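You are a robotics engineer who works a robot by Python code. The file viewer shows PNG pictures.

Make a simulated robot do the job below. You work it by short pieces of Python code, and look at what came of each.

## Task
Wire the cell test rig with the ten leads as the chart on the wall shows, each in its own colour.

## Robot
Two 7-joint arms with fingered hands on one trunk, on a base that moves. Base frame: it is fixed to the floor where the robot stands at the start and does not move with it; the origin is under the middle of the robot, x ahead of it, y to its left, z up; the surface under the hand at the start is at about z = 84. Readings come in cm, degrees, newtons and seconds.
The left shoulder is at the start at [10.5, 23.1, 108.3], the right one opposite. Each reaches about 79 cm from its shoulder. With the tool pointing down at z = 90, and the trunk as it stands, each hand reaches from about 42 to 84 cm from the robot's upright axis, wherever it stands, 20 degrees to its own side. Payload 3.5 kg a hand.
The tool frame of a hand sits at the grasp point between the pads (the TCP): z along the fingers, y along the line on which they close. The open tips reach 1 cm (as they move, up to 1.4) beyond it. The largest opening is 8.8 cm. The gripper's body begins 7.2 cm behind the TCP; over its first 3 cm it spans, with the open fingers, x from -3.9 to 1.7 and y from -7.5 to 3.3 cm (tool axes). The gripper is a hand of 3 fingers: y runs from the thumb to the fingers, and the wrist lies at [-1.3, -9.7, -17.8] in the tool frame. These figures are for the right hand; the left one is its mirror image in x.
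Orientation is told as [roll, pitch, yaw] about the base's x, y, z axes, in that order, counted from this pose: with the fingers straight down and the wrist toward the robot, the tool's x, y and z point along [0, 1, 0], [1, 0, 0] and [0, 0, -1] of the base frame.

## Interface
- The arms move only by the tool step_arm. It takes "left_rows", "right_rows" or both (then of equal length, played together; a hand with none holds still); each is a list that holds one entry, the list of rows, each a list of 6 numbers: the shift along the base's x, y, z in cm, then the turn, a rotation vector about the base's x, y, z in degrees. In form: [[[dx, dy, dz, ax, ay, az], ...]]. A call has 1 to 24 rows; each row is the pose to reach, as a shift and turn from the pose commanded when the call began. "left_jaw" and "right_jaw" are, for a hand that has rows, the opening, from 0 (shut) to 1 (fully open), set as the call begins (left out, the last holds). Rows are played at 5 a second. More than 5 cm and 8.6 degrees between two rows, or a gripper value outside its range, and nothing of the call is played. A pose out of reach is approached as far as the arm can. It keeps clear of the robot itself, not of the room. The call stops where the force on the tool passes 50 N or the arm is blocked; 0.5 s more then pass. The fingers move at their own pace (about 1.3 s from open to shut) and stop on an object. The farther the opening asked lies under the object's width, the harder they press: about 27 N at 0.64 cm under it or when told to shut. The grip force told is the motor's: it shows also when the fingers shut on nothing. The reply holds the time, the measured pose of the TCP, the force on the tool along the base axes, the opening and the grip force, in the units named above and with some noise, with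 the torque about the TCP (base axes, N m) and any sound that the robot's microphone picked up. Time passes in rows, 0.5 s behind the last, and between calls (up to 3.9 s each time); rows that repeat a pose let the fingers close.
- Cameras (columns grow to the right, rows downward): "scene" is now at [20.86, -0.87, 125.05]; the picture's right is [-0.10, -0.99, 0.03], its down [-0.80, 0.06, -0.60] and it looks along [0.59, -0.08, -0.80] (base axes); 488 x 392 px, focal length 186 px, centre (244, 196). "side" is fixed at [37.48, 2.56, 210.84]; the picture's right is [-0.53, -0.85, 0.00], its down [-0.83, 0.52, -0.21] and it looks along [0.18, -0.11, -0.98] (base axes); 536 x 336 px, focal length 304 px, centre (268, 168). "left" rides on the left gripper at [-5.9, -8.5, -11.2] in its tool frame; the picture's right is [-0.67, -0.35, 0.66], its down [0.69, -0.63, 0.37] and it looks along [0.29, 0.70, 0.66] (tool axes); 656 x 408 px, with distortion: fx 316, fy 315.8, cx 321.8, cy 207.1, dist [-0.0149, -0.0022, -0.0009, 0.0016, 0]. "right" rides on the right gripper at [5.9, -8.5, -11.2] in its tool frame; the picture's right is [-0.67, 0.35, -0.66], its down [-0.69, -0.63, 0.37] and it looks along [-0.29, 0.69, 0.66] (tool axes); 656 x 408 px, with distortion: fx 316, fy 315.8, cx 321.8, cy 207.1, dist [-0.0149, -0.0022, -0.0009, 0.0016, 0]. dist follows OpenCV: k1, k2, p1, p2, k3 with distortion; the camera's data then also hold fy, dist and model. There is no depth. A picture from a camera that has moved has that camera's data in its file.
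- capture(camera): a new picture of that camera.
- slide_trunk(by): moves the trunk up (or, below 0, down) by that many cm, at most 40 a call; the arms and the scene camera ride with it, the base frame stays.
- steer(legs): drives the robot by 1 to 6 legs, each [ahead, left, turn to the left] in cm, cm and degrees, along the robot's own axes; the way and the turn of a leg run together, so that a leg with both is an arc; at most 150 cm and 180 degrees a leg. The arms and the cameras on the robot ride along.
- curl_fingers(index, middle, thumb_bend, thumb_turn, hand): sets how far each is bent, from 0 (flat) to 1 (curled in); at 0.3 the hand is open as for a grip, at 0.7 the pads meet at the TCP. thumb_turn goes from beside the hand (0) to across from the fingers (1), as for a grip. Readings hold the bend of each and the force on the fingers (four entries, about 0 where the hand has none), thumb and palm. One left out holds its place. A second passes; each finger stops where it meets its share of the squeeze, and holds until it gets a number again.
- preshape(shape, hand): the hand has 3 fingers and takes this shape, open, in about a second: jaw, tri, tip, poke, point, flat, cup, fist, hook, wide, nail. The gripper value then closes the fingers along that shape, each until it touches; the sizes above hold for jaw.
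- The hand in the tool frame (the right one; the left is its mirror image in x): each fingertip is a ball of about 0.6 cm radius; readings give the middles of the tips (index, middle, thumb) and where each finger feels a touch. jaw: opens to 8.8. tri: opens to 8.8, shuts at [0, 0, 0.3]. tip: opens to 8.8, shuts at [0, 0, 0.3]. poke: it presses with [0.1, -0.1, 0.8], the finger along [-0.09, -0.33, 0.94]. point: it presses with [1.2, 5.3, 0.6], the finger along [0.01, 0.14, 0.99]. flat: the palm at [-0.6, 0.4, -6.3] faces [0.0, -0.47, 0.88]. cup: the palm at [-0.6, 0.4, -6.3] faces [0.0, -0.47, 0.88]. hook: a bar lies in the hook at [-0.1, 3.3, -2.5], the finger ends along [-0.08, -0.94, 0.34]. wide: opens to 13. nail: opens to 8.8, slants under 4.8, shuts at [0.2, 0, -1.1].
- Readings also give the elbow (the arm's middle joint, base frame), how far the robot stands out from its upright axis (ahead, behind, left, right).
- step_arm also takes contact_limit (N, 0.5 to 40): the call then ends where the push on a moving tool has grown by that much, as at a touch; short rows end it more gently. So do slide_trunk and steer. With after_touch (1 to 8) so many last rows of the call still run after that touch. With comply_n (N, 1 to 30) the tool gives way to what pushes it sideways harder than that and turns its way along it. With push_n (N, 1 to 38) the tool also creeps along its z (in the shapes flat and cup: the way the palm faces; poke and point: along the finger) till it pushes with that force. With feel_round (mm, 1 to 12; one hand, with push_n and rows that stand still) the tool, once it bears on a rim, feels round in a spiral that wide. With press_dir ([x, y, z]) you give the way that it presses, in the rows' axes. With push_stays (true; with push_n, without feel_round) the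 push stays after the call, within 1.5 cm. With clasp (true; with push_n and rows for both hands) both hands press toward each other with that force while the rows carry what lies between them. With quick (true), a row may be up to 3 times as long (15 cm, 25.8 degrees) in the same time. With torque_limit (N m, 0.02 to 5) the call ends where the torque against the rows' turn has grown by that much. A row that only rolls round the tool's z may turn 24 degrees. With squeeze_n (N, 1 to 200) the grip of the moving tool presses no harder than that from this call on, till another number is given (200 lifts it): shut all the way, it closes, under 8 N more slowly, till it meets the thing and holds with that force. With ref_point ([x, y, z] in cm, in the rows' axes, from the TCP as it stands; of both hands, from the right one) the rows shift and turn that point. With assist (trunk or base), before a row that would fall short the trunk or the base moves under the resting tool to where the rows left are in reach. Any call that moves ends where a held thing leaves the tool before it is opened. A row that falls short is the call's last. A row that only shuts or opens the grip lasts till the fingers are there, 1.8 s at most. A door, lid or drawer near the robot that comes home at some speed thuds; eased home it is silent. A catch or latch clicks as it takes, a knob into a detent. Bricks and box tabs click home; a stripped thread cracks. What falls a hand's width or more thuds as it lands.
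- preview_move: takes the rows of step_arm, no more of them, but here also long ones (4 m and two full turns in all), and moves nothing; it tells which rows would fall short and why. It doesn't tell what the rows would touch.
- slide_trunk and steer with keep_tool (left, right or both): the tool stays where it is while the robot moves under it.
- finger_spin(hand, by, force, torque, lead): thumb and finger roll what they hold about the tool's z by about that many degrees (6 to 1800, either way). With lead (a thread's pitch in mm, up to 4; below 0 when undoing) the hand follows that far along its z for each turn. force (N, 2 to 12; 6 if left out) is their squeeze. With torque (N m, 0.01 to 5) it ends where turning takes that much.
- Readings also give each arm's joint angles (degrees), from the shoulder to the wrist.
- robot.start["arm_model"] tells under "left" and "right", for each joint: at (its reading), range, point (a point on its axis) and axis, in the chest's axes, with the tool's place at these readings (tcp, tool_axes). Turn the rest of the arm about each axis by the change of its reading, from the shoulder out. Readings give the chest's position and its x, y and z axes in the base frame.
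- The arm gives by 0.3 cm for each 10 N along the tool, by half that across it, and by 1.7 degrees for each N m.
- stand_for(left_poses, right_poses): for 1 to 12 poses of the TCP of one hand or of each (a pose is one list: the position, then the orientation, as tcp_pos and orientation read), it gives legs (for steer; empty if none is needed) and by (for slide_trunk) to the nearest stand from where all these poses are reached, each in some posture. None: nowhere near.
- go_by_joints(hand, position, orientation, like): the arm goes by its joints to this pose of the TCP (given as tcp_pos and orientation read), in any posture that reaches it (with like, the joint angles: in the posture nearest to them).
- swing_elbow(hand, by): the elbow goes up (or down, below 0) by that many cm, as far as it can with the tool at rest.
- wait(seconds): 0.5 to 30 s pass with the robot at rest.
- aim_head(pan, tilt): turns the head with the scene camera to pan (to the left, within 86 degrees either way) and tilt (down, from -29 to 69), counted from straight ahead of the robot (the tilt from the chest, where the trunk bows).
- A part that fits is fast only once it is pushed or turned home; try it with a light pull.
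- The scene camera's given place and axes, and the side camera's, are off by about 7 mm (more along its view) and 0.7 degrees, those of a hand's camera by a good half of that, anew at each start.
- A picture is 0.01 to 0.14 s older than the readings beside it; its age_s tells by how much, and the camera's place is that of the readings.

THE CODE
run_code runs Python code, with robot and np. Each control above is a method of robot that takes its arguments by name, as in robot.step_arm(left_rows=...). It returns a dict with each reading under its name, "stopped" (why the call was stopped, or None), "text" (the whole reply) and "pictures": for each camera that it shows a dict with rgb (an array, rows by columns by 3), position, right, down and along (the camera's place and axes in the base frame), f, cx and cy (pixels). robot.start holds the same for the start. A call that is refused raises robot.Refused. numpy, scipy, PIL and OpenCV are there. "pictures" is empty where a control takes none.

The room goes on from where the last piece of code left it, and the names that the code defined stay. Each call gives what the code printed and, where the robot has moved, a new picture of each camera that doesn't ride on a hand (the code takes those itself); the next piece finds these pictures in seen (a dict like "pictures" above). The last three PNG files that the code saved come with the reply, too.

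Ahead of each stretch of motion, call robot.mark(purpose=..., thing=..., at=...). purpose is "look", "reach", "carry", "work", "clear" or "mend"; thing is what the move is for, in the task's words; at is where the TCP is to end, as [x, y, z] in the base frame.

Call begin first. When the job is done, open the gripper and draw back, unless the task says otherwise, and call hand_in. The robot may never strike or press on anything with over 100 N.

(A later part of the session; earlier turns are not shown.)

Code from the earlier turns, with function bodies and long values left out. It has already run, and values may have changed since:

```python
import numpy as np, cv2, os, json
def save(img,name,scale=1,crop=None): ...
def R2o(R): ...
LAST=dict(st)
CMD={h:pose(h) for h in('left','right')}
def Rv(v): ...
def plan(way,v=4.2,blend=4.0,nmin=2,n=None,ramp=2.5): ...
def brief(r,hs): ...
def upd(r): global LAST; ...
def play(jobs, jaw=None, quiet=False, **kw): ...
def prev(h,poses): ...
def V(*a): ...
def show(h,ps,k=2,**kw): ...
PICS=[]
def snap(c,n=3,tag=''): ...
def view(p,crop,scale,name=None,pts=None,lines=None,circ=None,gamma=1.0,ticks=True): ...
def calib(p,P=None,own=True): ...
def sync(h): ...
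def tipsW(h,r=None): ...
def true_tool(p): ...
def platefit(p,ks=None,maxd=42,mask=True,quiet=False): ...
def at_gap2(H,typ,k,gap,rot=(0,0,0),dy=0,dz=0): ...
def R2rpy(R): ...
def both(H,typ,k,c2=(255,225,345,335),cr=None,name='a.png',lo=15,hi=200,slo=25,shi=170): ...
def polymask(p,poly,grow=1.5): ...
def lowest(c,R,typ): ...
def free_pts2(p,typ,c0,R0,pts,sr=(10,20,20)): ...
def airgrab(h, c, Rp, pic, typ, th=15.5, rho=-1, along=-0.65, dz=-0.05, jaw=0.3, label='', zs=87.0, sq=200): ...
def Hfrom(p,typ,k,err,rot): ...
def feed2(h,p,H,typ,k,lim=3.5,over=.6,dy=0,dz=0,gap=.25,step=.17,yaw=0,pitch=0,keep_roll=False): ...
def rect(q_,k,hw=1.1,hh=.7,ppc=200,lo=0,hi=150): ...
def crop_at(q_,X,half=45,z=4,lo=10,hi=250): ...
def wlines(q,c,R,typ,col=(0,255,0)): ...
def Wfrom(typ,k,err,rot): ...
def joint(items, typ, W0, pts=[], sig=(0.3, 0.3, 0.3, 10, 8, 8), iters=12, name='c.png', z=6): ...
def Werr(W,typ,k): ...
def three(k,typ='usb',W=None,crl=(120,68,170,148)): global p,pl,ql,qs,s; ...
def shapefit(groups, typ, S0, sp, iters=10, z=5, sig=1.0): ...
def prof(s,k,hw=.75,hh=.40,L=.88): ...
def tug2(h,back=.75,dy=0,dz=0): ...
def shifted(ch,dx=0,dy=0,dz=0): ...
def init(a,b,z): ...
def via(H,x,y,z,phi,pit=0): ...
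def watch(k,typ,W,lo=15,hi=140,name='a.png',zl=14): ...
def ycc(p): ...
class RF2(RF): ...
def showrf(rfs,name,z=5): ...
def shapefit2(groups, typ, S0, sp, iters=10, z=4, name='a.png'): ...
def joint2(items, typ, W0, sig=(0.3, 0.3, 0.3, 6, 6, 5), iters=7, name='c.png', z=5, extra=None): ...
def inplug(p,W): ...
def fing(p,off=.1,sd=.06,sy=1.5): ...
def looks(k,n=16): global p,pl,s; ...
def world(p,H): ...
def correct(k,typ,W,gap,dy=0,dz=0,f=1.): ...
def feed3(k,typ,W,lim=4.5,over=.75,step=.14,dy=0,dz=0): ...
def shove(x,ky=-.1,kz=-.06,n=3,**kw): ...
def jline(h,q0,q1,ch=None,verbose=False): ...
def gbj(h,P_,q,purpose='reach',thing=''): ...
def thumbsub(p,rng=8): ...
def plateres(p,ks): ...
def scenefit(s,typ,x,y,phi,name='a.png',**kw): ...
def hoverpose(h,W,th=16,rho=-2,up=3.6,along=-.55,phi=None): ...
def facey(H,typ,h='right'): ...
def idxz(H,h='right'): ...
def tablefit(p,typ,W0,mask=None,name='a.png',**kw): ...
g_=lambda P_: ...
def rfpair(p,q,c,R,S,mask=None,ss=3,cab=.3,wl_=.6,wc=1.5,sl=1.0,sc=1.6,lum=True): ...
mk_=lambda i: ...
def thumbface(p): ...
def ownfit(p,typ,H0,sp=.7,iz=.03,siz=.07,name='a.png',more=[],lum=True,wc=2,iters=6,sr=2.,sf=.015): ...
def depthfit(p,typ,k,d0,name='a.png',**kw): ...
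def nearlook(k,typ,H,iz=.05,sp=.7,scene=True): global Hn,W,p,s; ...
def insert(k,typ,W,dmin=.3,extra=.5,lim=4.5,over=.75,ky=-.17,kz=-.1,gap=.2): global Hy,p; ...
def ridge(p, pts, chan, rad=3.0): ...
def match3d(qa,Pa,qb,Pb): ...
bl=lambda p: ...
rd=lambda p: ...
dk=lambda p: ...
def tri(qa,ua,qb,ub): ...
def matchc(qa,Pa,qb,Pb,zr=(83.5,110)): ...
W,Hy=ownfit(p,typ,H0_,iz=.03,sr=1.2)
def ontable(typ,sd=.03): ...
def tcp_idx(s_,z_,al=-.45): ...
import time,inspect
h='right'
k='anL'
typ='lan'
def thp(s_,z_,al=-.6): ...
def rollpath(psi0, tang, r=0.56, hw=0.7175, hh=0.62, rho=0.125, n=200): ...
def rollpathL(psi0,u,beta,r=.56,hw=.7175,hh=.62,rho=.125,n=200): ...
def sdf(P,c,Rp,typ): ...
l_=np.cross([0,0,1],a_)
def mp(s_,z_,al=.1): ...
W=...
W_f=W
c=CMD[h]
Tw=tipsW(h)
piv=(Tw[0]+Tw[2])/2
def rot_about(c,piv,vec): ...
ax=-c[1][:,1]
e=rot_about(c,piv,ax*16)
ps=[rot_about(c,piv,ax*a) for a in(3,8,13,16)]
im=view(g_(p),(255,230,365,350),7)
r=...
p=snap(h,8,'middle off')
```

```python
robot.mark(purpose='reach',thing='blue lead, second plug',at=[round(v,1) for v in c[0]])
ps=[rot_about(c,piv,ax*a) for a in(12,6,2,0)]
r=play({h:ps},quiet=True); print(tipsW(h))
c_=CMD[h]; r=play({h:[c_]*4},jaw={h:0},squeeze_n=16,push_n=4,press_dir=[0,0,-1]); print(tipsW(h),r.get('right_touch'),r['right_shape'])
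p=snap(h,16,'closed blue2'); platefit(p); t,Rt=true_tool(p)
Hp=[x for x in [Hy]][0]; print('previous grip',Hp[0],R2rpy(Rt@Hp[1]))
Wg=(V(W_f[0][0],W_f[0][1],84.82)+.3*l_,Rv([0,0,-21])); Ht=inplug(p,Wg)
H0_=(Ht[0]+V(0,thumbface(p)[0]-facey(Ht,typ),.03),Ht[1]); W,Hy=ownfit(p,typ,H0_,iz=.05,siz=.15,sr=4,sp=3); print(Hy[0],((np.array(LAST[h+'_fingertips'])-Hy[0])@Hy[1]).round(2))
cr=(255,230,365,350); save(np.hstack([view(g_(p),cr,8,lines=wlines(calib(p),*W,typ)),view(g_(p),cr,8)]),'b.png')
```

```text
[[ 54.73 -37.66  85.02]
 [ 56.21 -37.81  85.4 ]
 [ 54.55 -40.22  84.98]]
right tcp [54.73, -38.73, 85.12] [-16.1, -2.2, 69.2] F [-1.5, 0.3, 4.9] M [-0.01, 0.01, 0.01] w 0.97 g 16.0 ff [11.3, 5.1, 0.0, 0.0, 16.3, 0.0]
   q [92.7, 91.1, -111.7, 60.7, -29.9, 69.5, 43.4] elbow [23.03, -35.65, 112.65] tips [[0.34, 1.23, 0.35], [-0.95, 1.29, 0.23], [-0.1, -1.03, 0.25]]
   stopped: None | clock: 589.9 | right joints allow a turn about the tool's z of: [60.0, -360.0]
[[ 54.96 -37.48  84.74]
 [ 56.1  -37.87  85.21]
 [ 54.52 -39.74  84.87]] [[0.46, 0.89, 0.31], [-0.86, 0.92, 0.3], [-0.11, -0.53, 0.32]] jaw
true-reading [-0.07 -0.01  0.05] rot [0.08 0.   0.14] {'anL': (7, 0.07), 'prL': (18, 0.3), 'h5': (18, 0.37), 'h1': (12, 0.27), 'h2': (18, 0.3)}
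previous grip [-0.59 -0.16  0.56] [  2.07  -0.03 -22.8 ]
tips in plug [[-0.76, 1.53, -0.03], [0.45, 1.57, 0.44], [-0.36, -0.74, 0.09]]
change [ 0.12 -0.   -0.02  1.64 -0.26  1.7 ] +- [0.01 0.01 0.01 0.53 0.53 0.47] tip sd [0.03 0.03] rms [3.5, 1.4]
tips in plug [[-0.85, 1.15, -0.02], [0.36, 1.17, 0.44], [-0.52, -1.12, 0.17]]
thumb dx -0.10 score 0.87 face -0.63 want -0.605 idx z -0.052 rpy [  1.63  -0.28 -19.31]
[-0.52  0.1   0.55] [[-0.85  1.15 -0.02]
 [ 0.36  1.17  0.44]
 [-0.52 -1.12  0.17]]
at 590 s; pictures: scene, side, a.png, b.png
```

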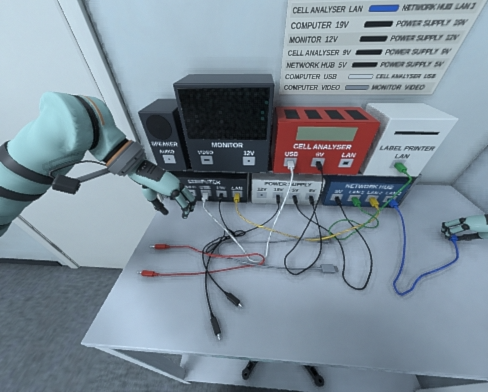

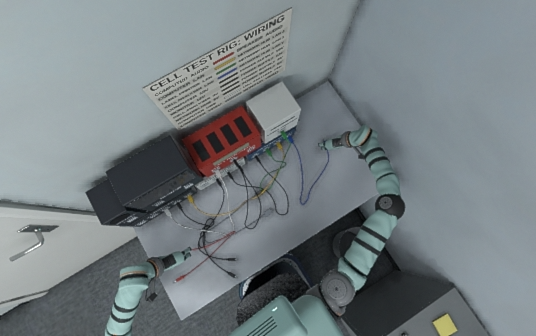

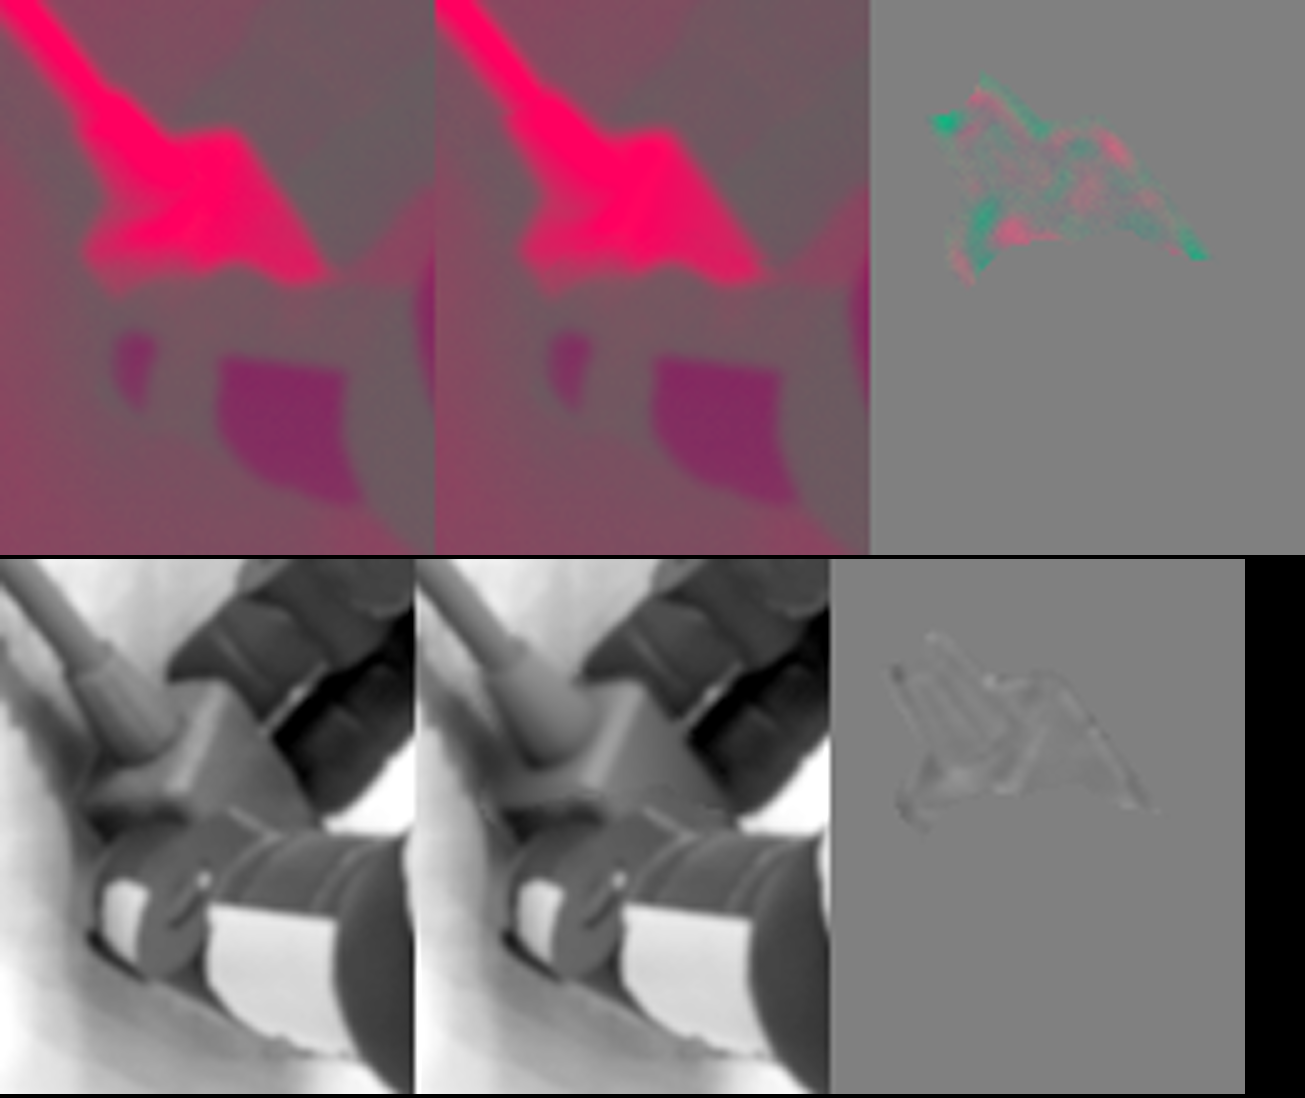

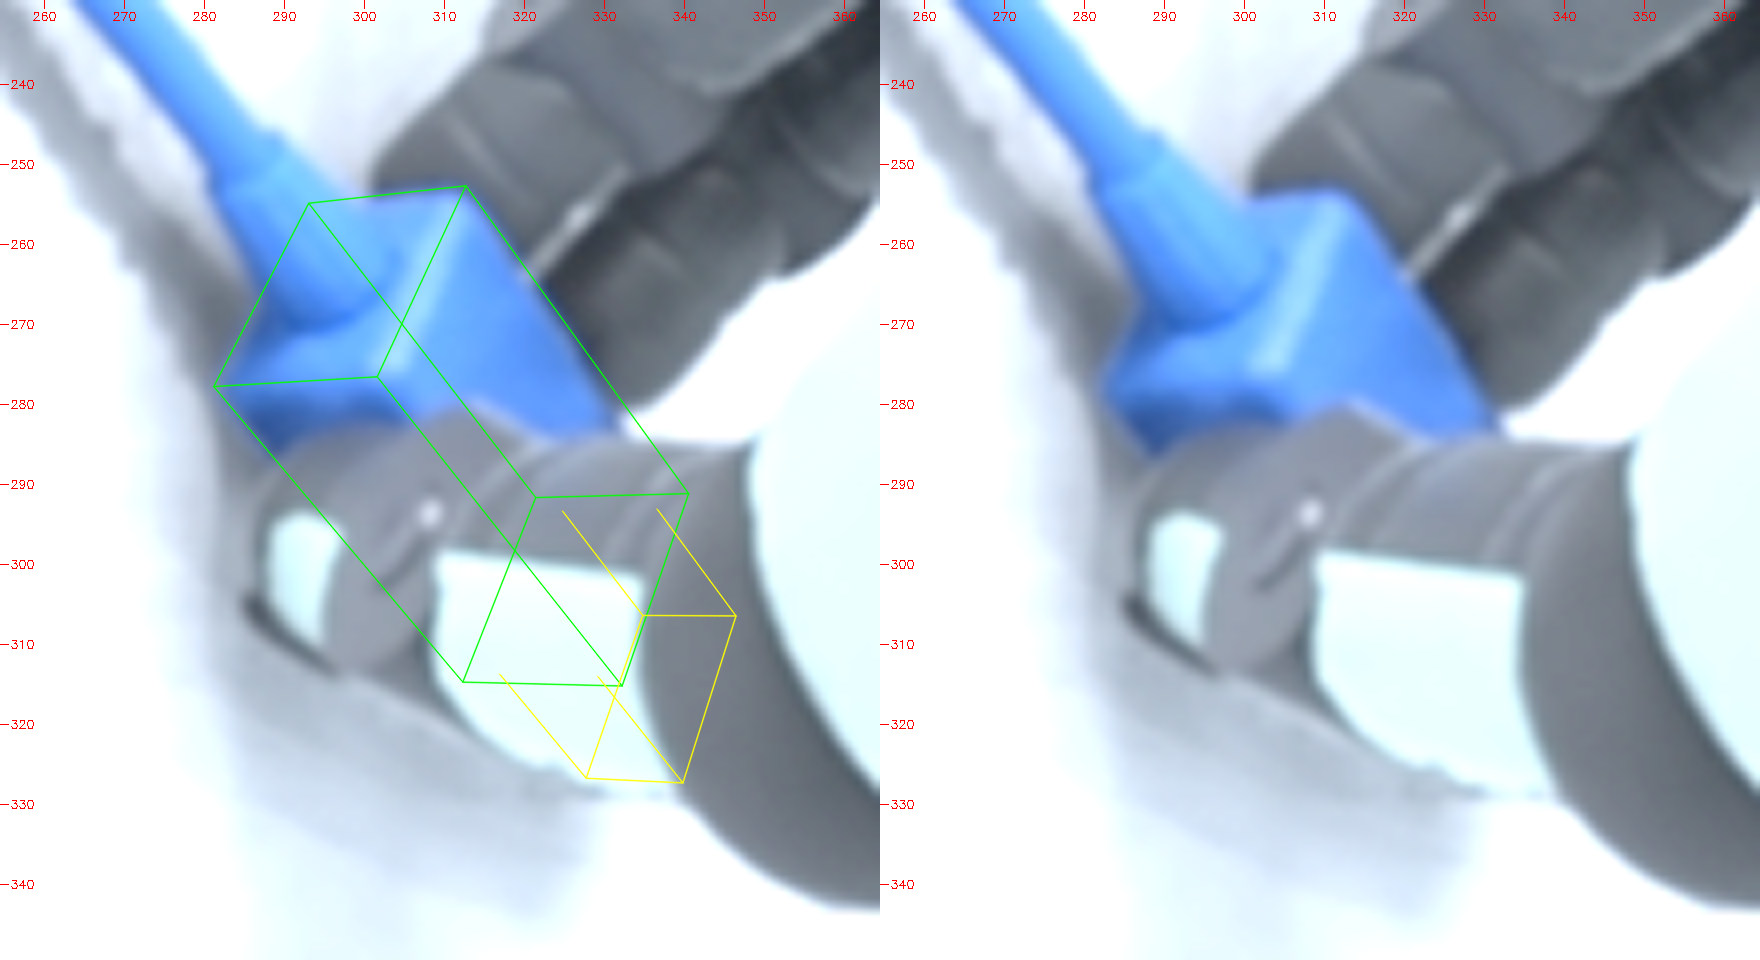

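```python
sync(h); c=CMD[h]; e=at_gap2(Hy,typ,k,.5)
way=[c,(c[0]+V(-.5,.5,3),c[1]),via(Hy,52.5,-29,95,-8),via(Hy,53,-16,101,0),via(Hy,58.5,-8.9,100.7,0),e]
ps=plan(way,blend=3,v=4.2); show(h,ps); r=prev(h,ps)
s=snap('scene',8,''); save(view(g_(s),(250,120,488,320),5),'a.png')
```

```text
[ 54.6 -38.6  85.9] [ 80.  92. -92.  61. -41.  72.  49.] 0.0 el [ 22. -36. 111.] wr [ 47. -47. 103.]
[ 53.4 -34.9  90.7] [ 76.  98. -76.  73. -53.  74.  59.] 0.0 el [ 19. -37. 113.] wr [ 47. -44. 108.]
[ 51.9 -28.6  95.5] [ 78. 101. -68.  86. -61.  78.  67.] 0.0 el [ 18. -37. 114.] wr [ 47. -38. 113.]
[ 52.1 -21.4  98.9] [ 82.  98. -62.  94. -67.  79.  78.] 0.0 el [ 20. -37. 114.] wr [ 48. -31. 116.]
[ 53.8 -14.3 101.3] [ 89.  90. -61.  95. -73.  80.  88.] 0.0 el [ 24. -35. 114.] wr [ 50. -24. 119.]
[ 59.4  -9.  101. ] [ 96.  76. -66.  84. -78.  80.  92.] 0.0 el [ 30. -31. 113.] wr [ 56. -19. 118.]
[ 62.5  -8.9 100.9] [ 99.  71. -69.  74. -78.  82.  86.] 0.0 el [ 32. -29. 113.] wr [ 59. -19. 118.]
13 rows; max step 4.03 3.83 3.83
every row is in reach
right fingertips at the last pose, as now bent (base frame): [[62.3, -7.8, 100.4], [63.6, -7.7, 100.8], [62.7, -10.0, 100.5]]
at 590 s; pictures: scene, side, a.png
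```

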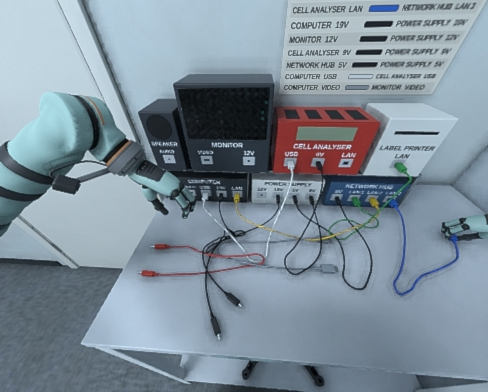

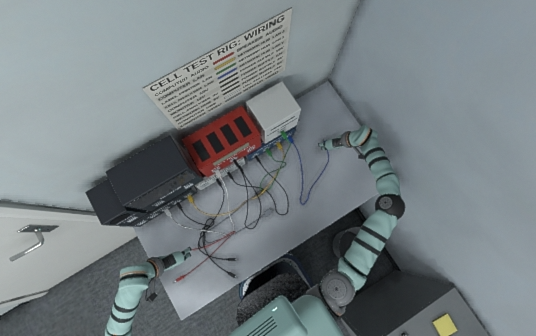

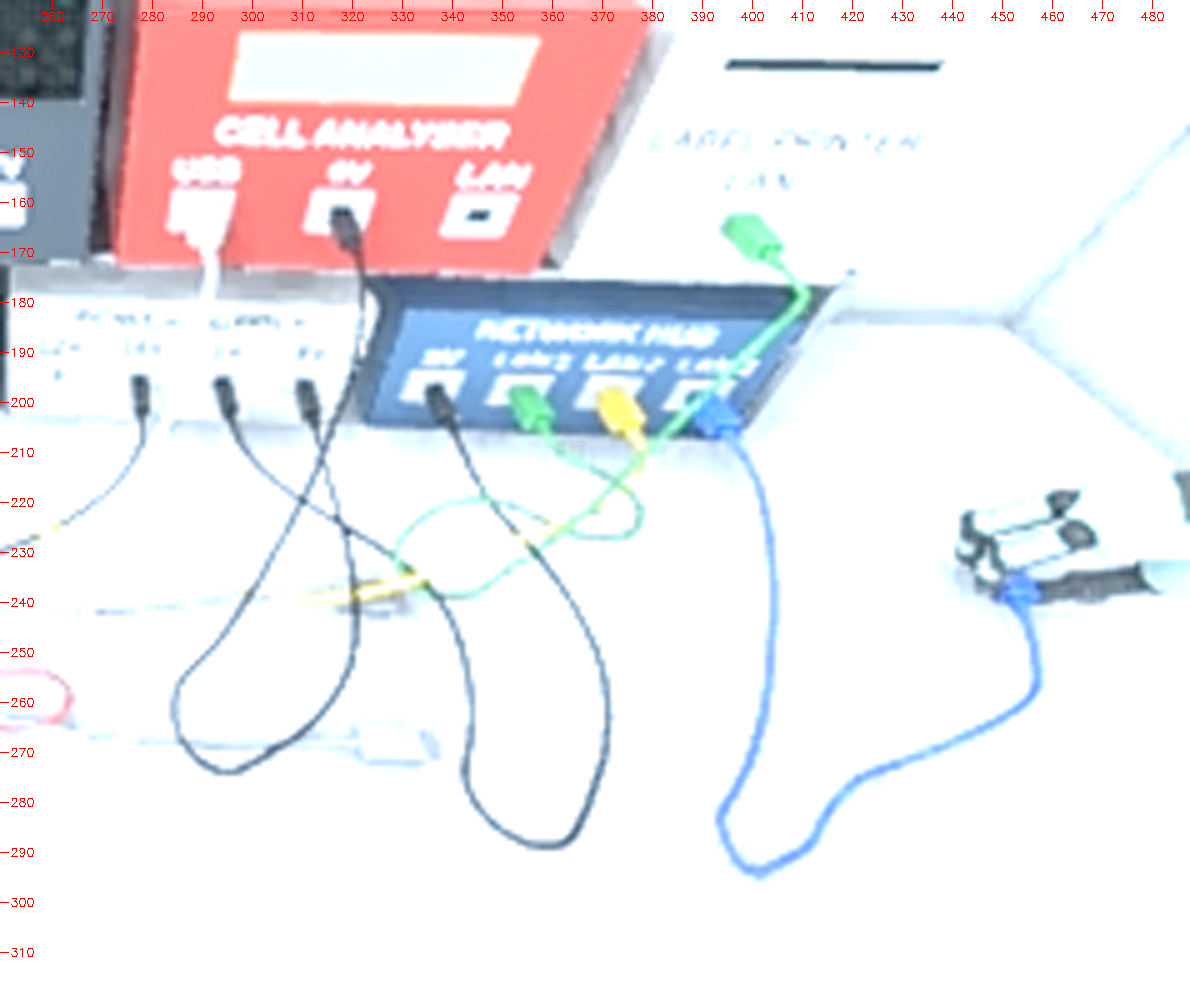

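```python
way=[c,(c[0]+V(-.5,.5,3),c[1]),via(Hy,51.5,-29,96,-8),via(Hy,52,-17,101.5,0),via(Hy,58.5,-8.9,100.7,0),e]
ps=plan(way,blend=3,v=4.0)
robot.mark(purpose='carry',thing='blue lead to CELL ANALYSER LAN',at=[round(v,1) for v in e[0]])
r=play({h:ps}); nearlook(k,typ,Hy,iz=0.0)
```

```text
right tcp [62.57, -8.87, 100.79] [-15.6, -0.7, 88.4] F [-0.3, 0.2, -0.4] M [0.05, -0.01, -0.01] w 0.9 g 16.0 ff [9.9, 5.4, 0.1, 0.0, 15.4, 0.0]
   q [118.4, 72.7, -101.2, 75.7, -54.2, 70.4, 81.1] elbow [30.91, -27.73, 118.87] tips [[0.37, 1.13, 0.28], [-0.85, 1.21, 0.31], [-0.16, -1.0, 0.37]]
   stopped: None | clock: 593.7 | right joints allow a turn about the tool's z of: [40.0, -290.0]
true-reading [ 0.   -0.05 -0.01] rot [-0.14  0.05  0.13] {'mon12': (20, 0.4), 'anU': (11, 0.37), 'anL': (5, 0.05), 'p12': (12, 0.07), 'p19': (14, 0.27), 'p5': (15, 0.22), 'p9': (16, 0.19), 'h5': (18, 0.56), 'h1': (7, 0.19)}
rigid (array([-0.46, -0.04, -0.14]), array([ 0.07,  0.15, -0.27]))
change [ 0.11  0.04 -0.08 -0.34 -0.35  4.52] +- [0.01 0.01 0.01 0.56 0.3  0.25] tip sd [0.02 0.02] rms [4.9, 2.3]
tips in plug [[-0.93, 1.1, 0.13], [0.26, 1.05, 0.42], [-0.62, -1.07, 0.15]]
thumb dx -0.21 score 0.91 face -0.67 want -0.651 idx z 0.042 rpy [-0.27 -0.19  4.24]
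(array([-0.35,  0.18, -0.21]), array([-0.26, -0.2 ,  4.24]))
at 594 s; pictures: scene, side, a.png, b.png
```

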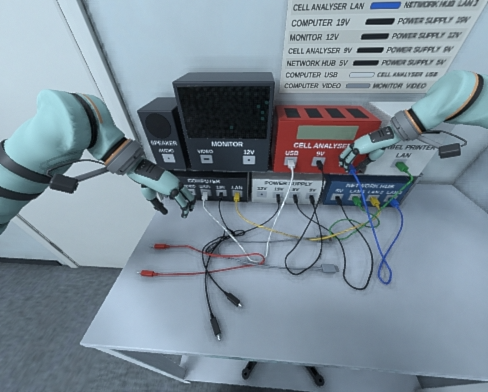

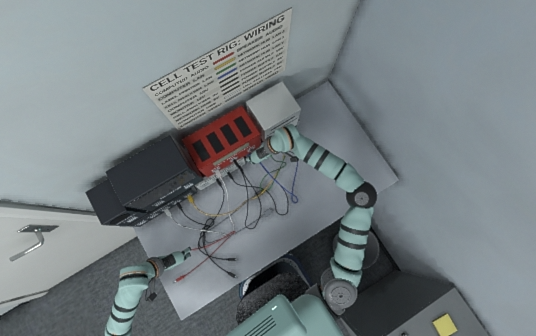

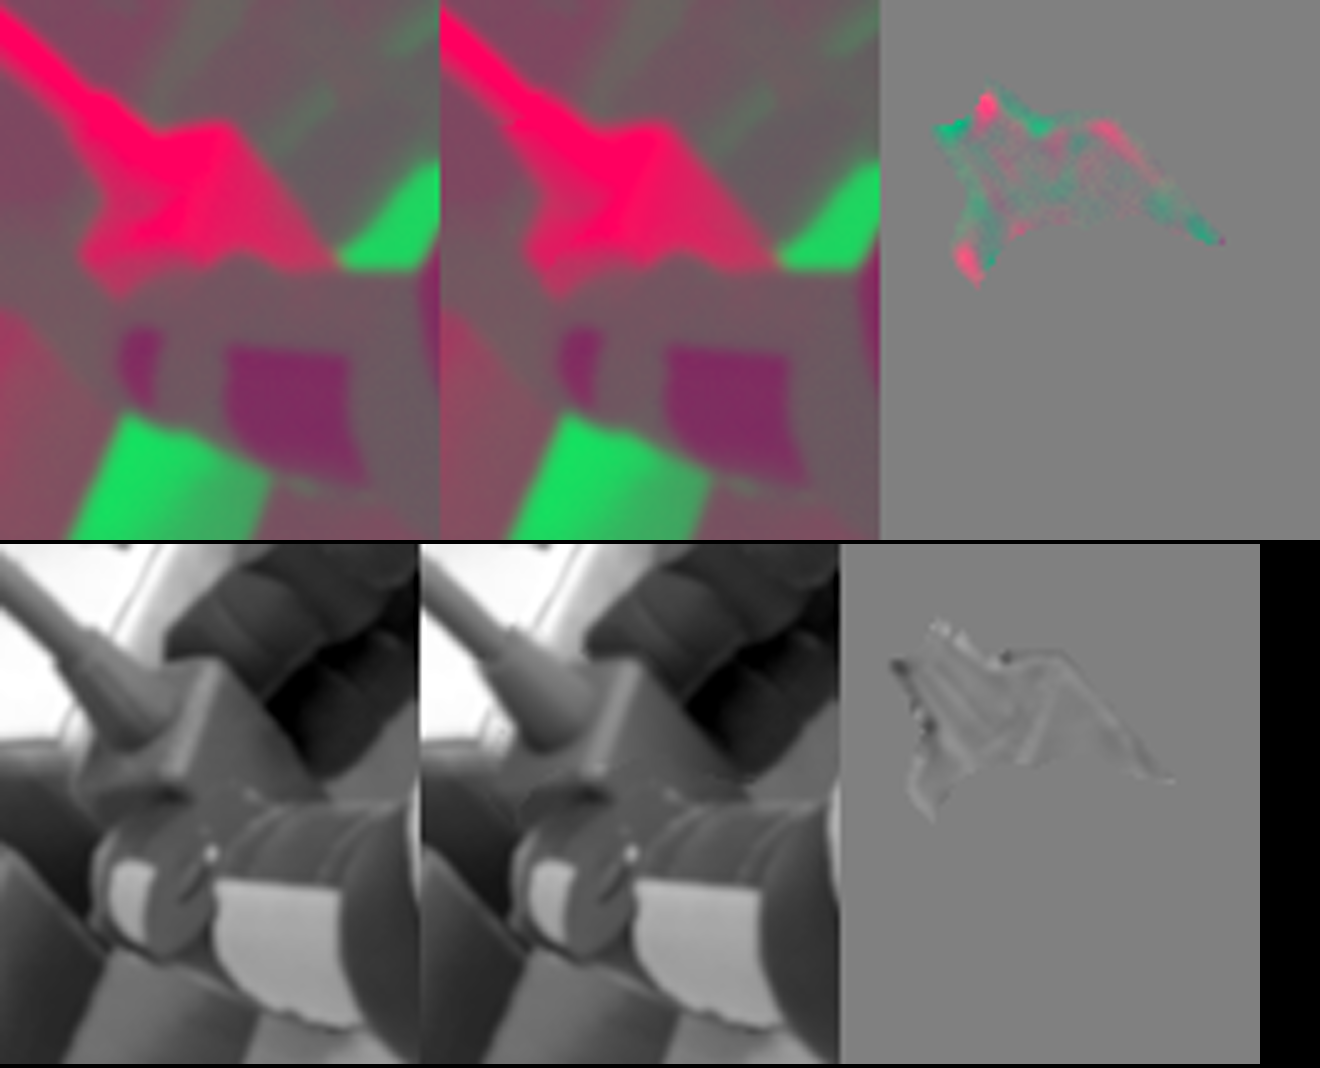

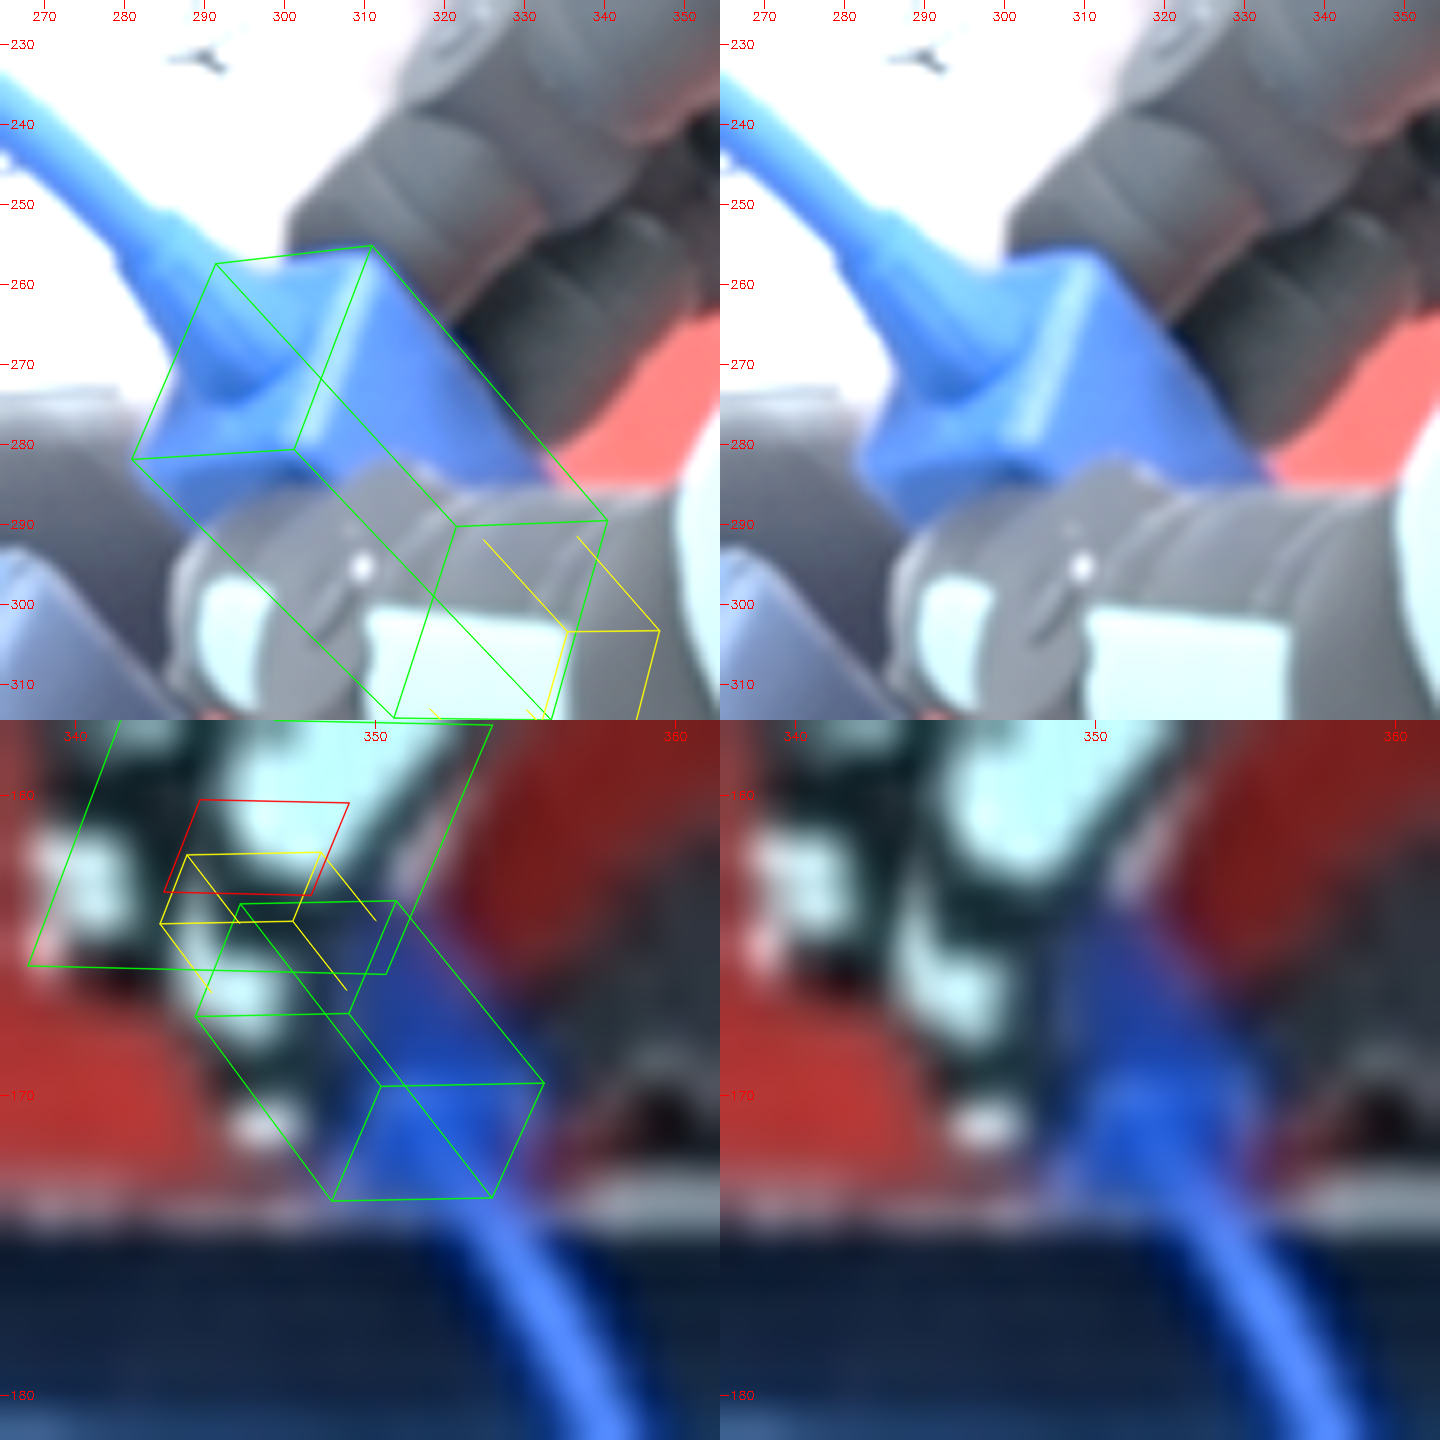

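```python
robot.mark(purpose='work',thing='blue lead into CELL ANALYSER LAN',at=[round(v,1) for v in CMD[h][0]+V(1.4,0,0)])
r=insert(k,typ,W,dmin=.3,extra=.5)
if r: print([l for l in r['text'].split('\n') if 'heard' in l])
save(view(g_(p),(255,220,375,340),7),'a.png')
```

```text
tips in plug [[-0.93, 1.1, 0.13], [0.26, 1.05, 0.42], [-0.62, -1.07, 0.15]]
before feed [-0.22 -0.09  0.  ] [-0.24  0.05  0.12] [-0.66 -0.14  0.92]
right tcp [62.82, -8.86, 101.06] [-15.2, -0.8, 84.2] F [-2.8, -0.3, -0.5] M [0.01, 0.01, -0.05] w 0.91 g 16.0 ff [11.5, 4.5, 0.1, 0.0, 16.4, 0.1]
   q [119.4, 72.9, -101.8, 76.8, -55.0, 67.4, 87.1] elbow [30.91, -27.87, 119.21] tips [[0.37, 1.13, 0.28], [-0.96, 1.25, 0.18], [-0.01, -1.07, 0.37]]
   stopped: stopped in row 4 (right hand): the force on the tool changed by as much as was asked; the commanded pose now lies on the row's line, as far along as the tool got | clock: 596.1 | right joints allow a turn about the tool's z of: [40.0, -300.0] | stopped in row 4 (right hand): the force on the tool changed by as much as was asked; the commanded pose now lies on the row's line, as far along as the tool got
depth -0.11 moved [0.11 0.08 0.06] F [-2.8, -0.3, -0.5] []
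seen [-0.12  0.12  0.03] [-0.66 -0.04  0.93]
[]
at 596 s; pictures: scene, side, a.png
```

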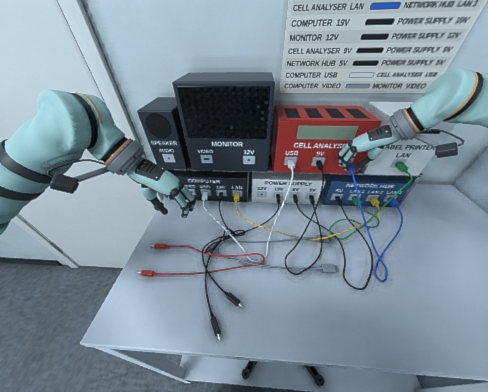

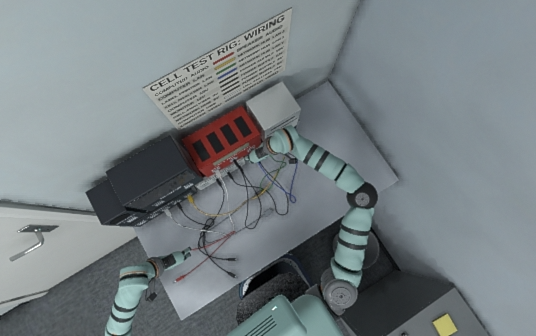

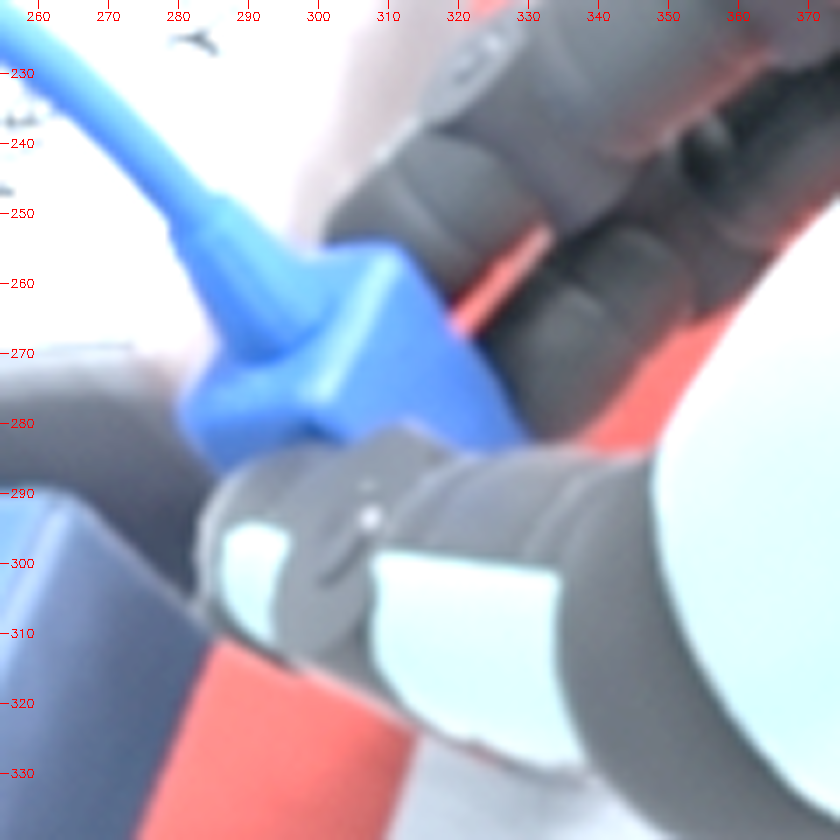

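```python
pb=PICS[-2]; Wb,Hb=ownfit(pb,typ,Hy,iz=.03,sr=1.5,sp=1.5,name='c.png'); print('before',Werr(Wb,typ,k))
nearlook(k,typ,Hy,iz=.03,sp=2.5)
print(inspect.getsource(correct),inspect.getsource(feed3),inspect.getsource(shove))
```

```text
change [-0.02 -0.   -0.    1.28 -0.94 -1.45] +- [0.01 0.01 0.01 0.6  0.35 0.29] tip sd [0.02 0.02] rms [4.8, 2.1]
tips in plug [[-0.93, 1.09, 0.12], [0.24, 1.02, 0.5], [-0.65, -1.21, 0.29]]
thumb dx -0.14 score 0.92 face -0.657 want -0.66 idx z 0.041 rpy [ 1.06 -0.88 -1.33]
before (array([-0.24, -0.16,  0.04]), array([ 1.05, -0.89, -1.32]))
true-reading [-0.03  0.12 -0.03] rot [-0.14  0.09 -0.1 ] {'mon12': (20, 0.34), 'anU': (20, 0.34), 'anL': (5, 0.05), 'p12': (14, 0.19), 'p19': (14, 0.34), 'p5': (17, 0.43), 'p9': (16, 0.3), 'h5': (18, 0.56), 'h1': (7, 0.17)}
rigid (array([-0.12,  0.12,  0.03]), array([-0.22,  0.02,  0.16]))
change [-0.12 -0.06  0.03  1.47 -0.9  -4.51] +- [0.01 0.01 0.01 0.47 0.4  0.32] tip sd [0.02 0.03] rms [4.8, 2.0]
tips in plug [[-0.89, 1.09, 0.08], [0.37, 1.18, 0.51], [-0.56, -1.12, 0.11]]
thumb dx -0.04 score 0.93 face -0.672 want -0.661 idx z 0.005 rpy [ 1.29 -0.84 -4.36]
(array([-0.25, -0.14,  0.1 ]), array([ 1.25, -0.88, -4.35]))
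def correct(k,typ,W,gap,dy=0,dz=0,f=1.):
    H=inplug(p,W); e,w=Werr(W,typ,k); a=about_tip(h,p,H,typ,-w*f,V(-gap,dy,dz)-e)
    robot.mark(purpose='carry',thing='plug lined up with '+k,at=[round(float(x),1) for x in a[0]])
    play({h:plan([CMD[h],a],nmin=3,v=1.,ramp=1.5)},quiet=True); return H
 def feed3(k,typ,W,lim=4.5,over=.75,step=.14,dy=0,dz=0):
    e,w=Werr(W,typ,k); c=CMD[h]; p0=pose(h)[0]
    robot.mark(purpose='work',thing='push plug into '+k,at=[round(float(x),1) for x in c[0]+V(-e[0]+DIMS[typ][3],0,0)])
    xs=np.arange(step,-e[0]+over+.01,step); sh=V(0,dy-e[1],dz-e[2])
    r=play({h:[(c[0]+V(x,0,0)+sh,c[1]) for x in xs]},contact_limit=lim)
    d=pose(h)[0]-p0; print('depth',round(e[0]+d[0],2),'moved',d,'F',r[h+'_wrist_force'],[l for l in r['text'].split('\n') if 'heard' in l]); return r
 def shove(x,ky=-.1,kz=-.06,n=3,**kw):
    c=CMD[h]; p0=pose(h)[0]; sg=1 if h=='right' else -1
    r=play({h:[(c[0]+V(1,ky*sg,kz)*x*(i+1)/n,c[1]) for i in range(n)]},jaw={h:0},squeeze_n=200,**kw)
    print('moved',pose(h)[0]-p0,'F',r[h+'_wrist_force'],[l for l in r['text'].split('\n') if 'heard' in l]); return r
at 596 s; pictures: c.png, a.png, b.png
```

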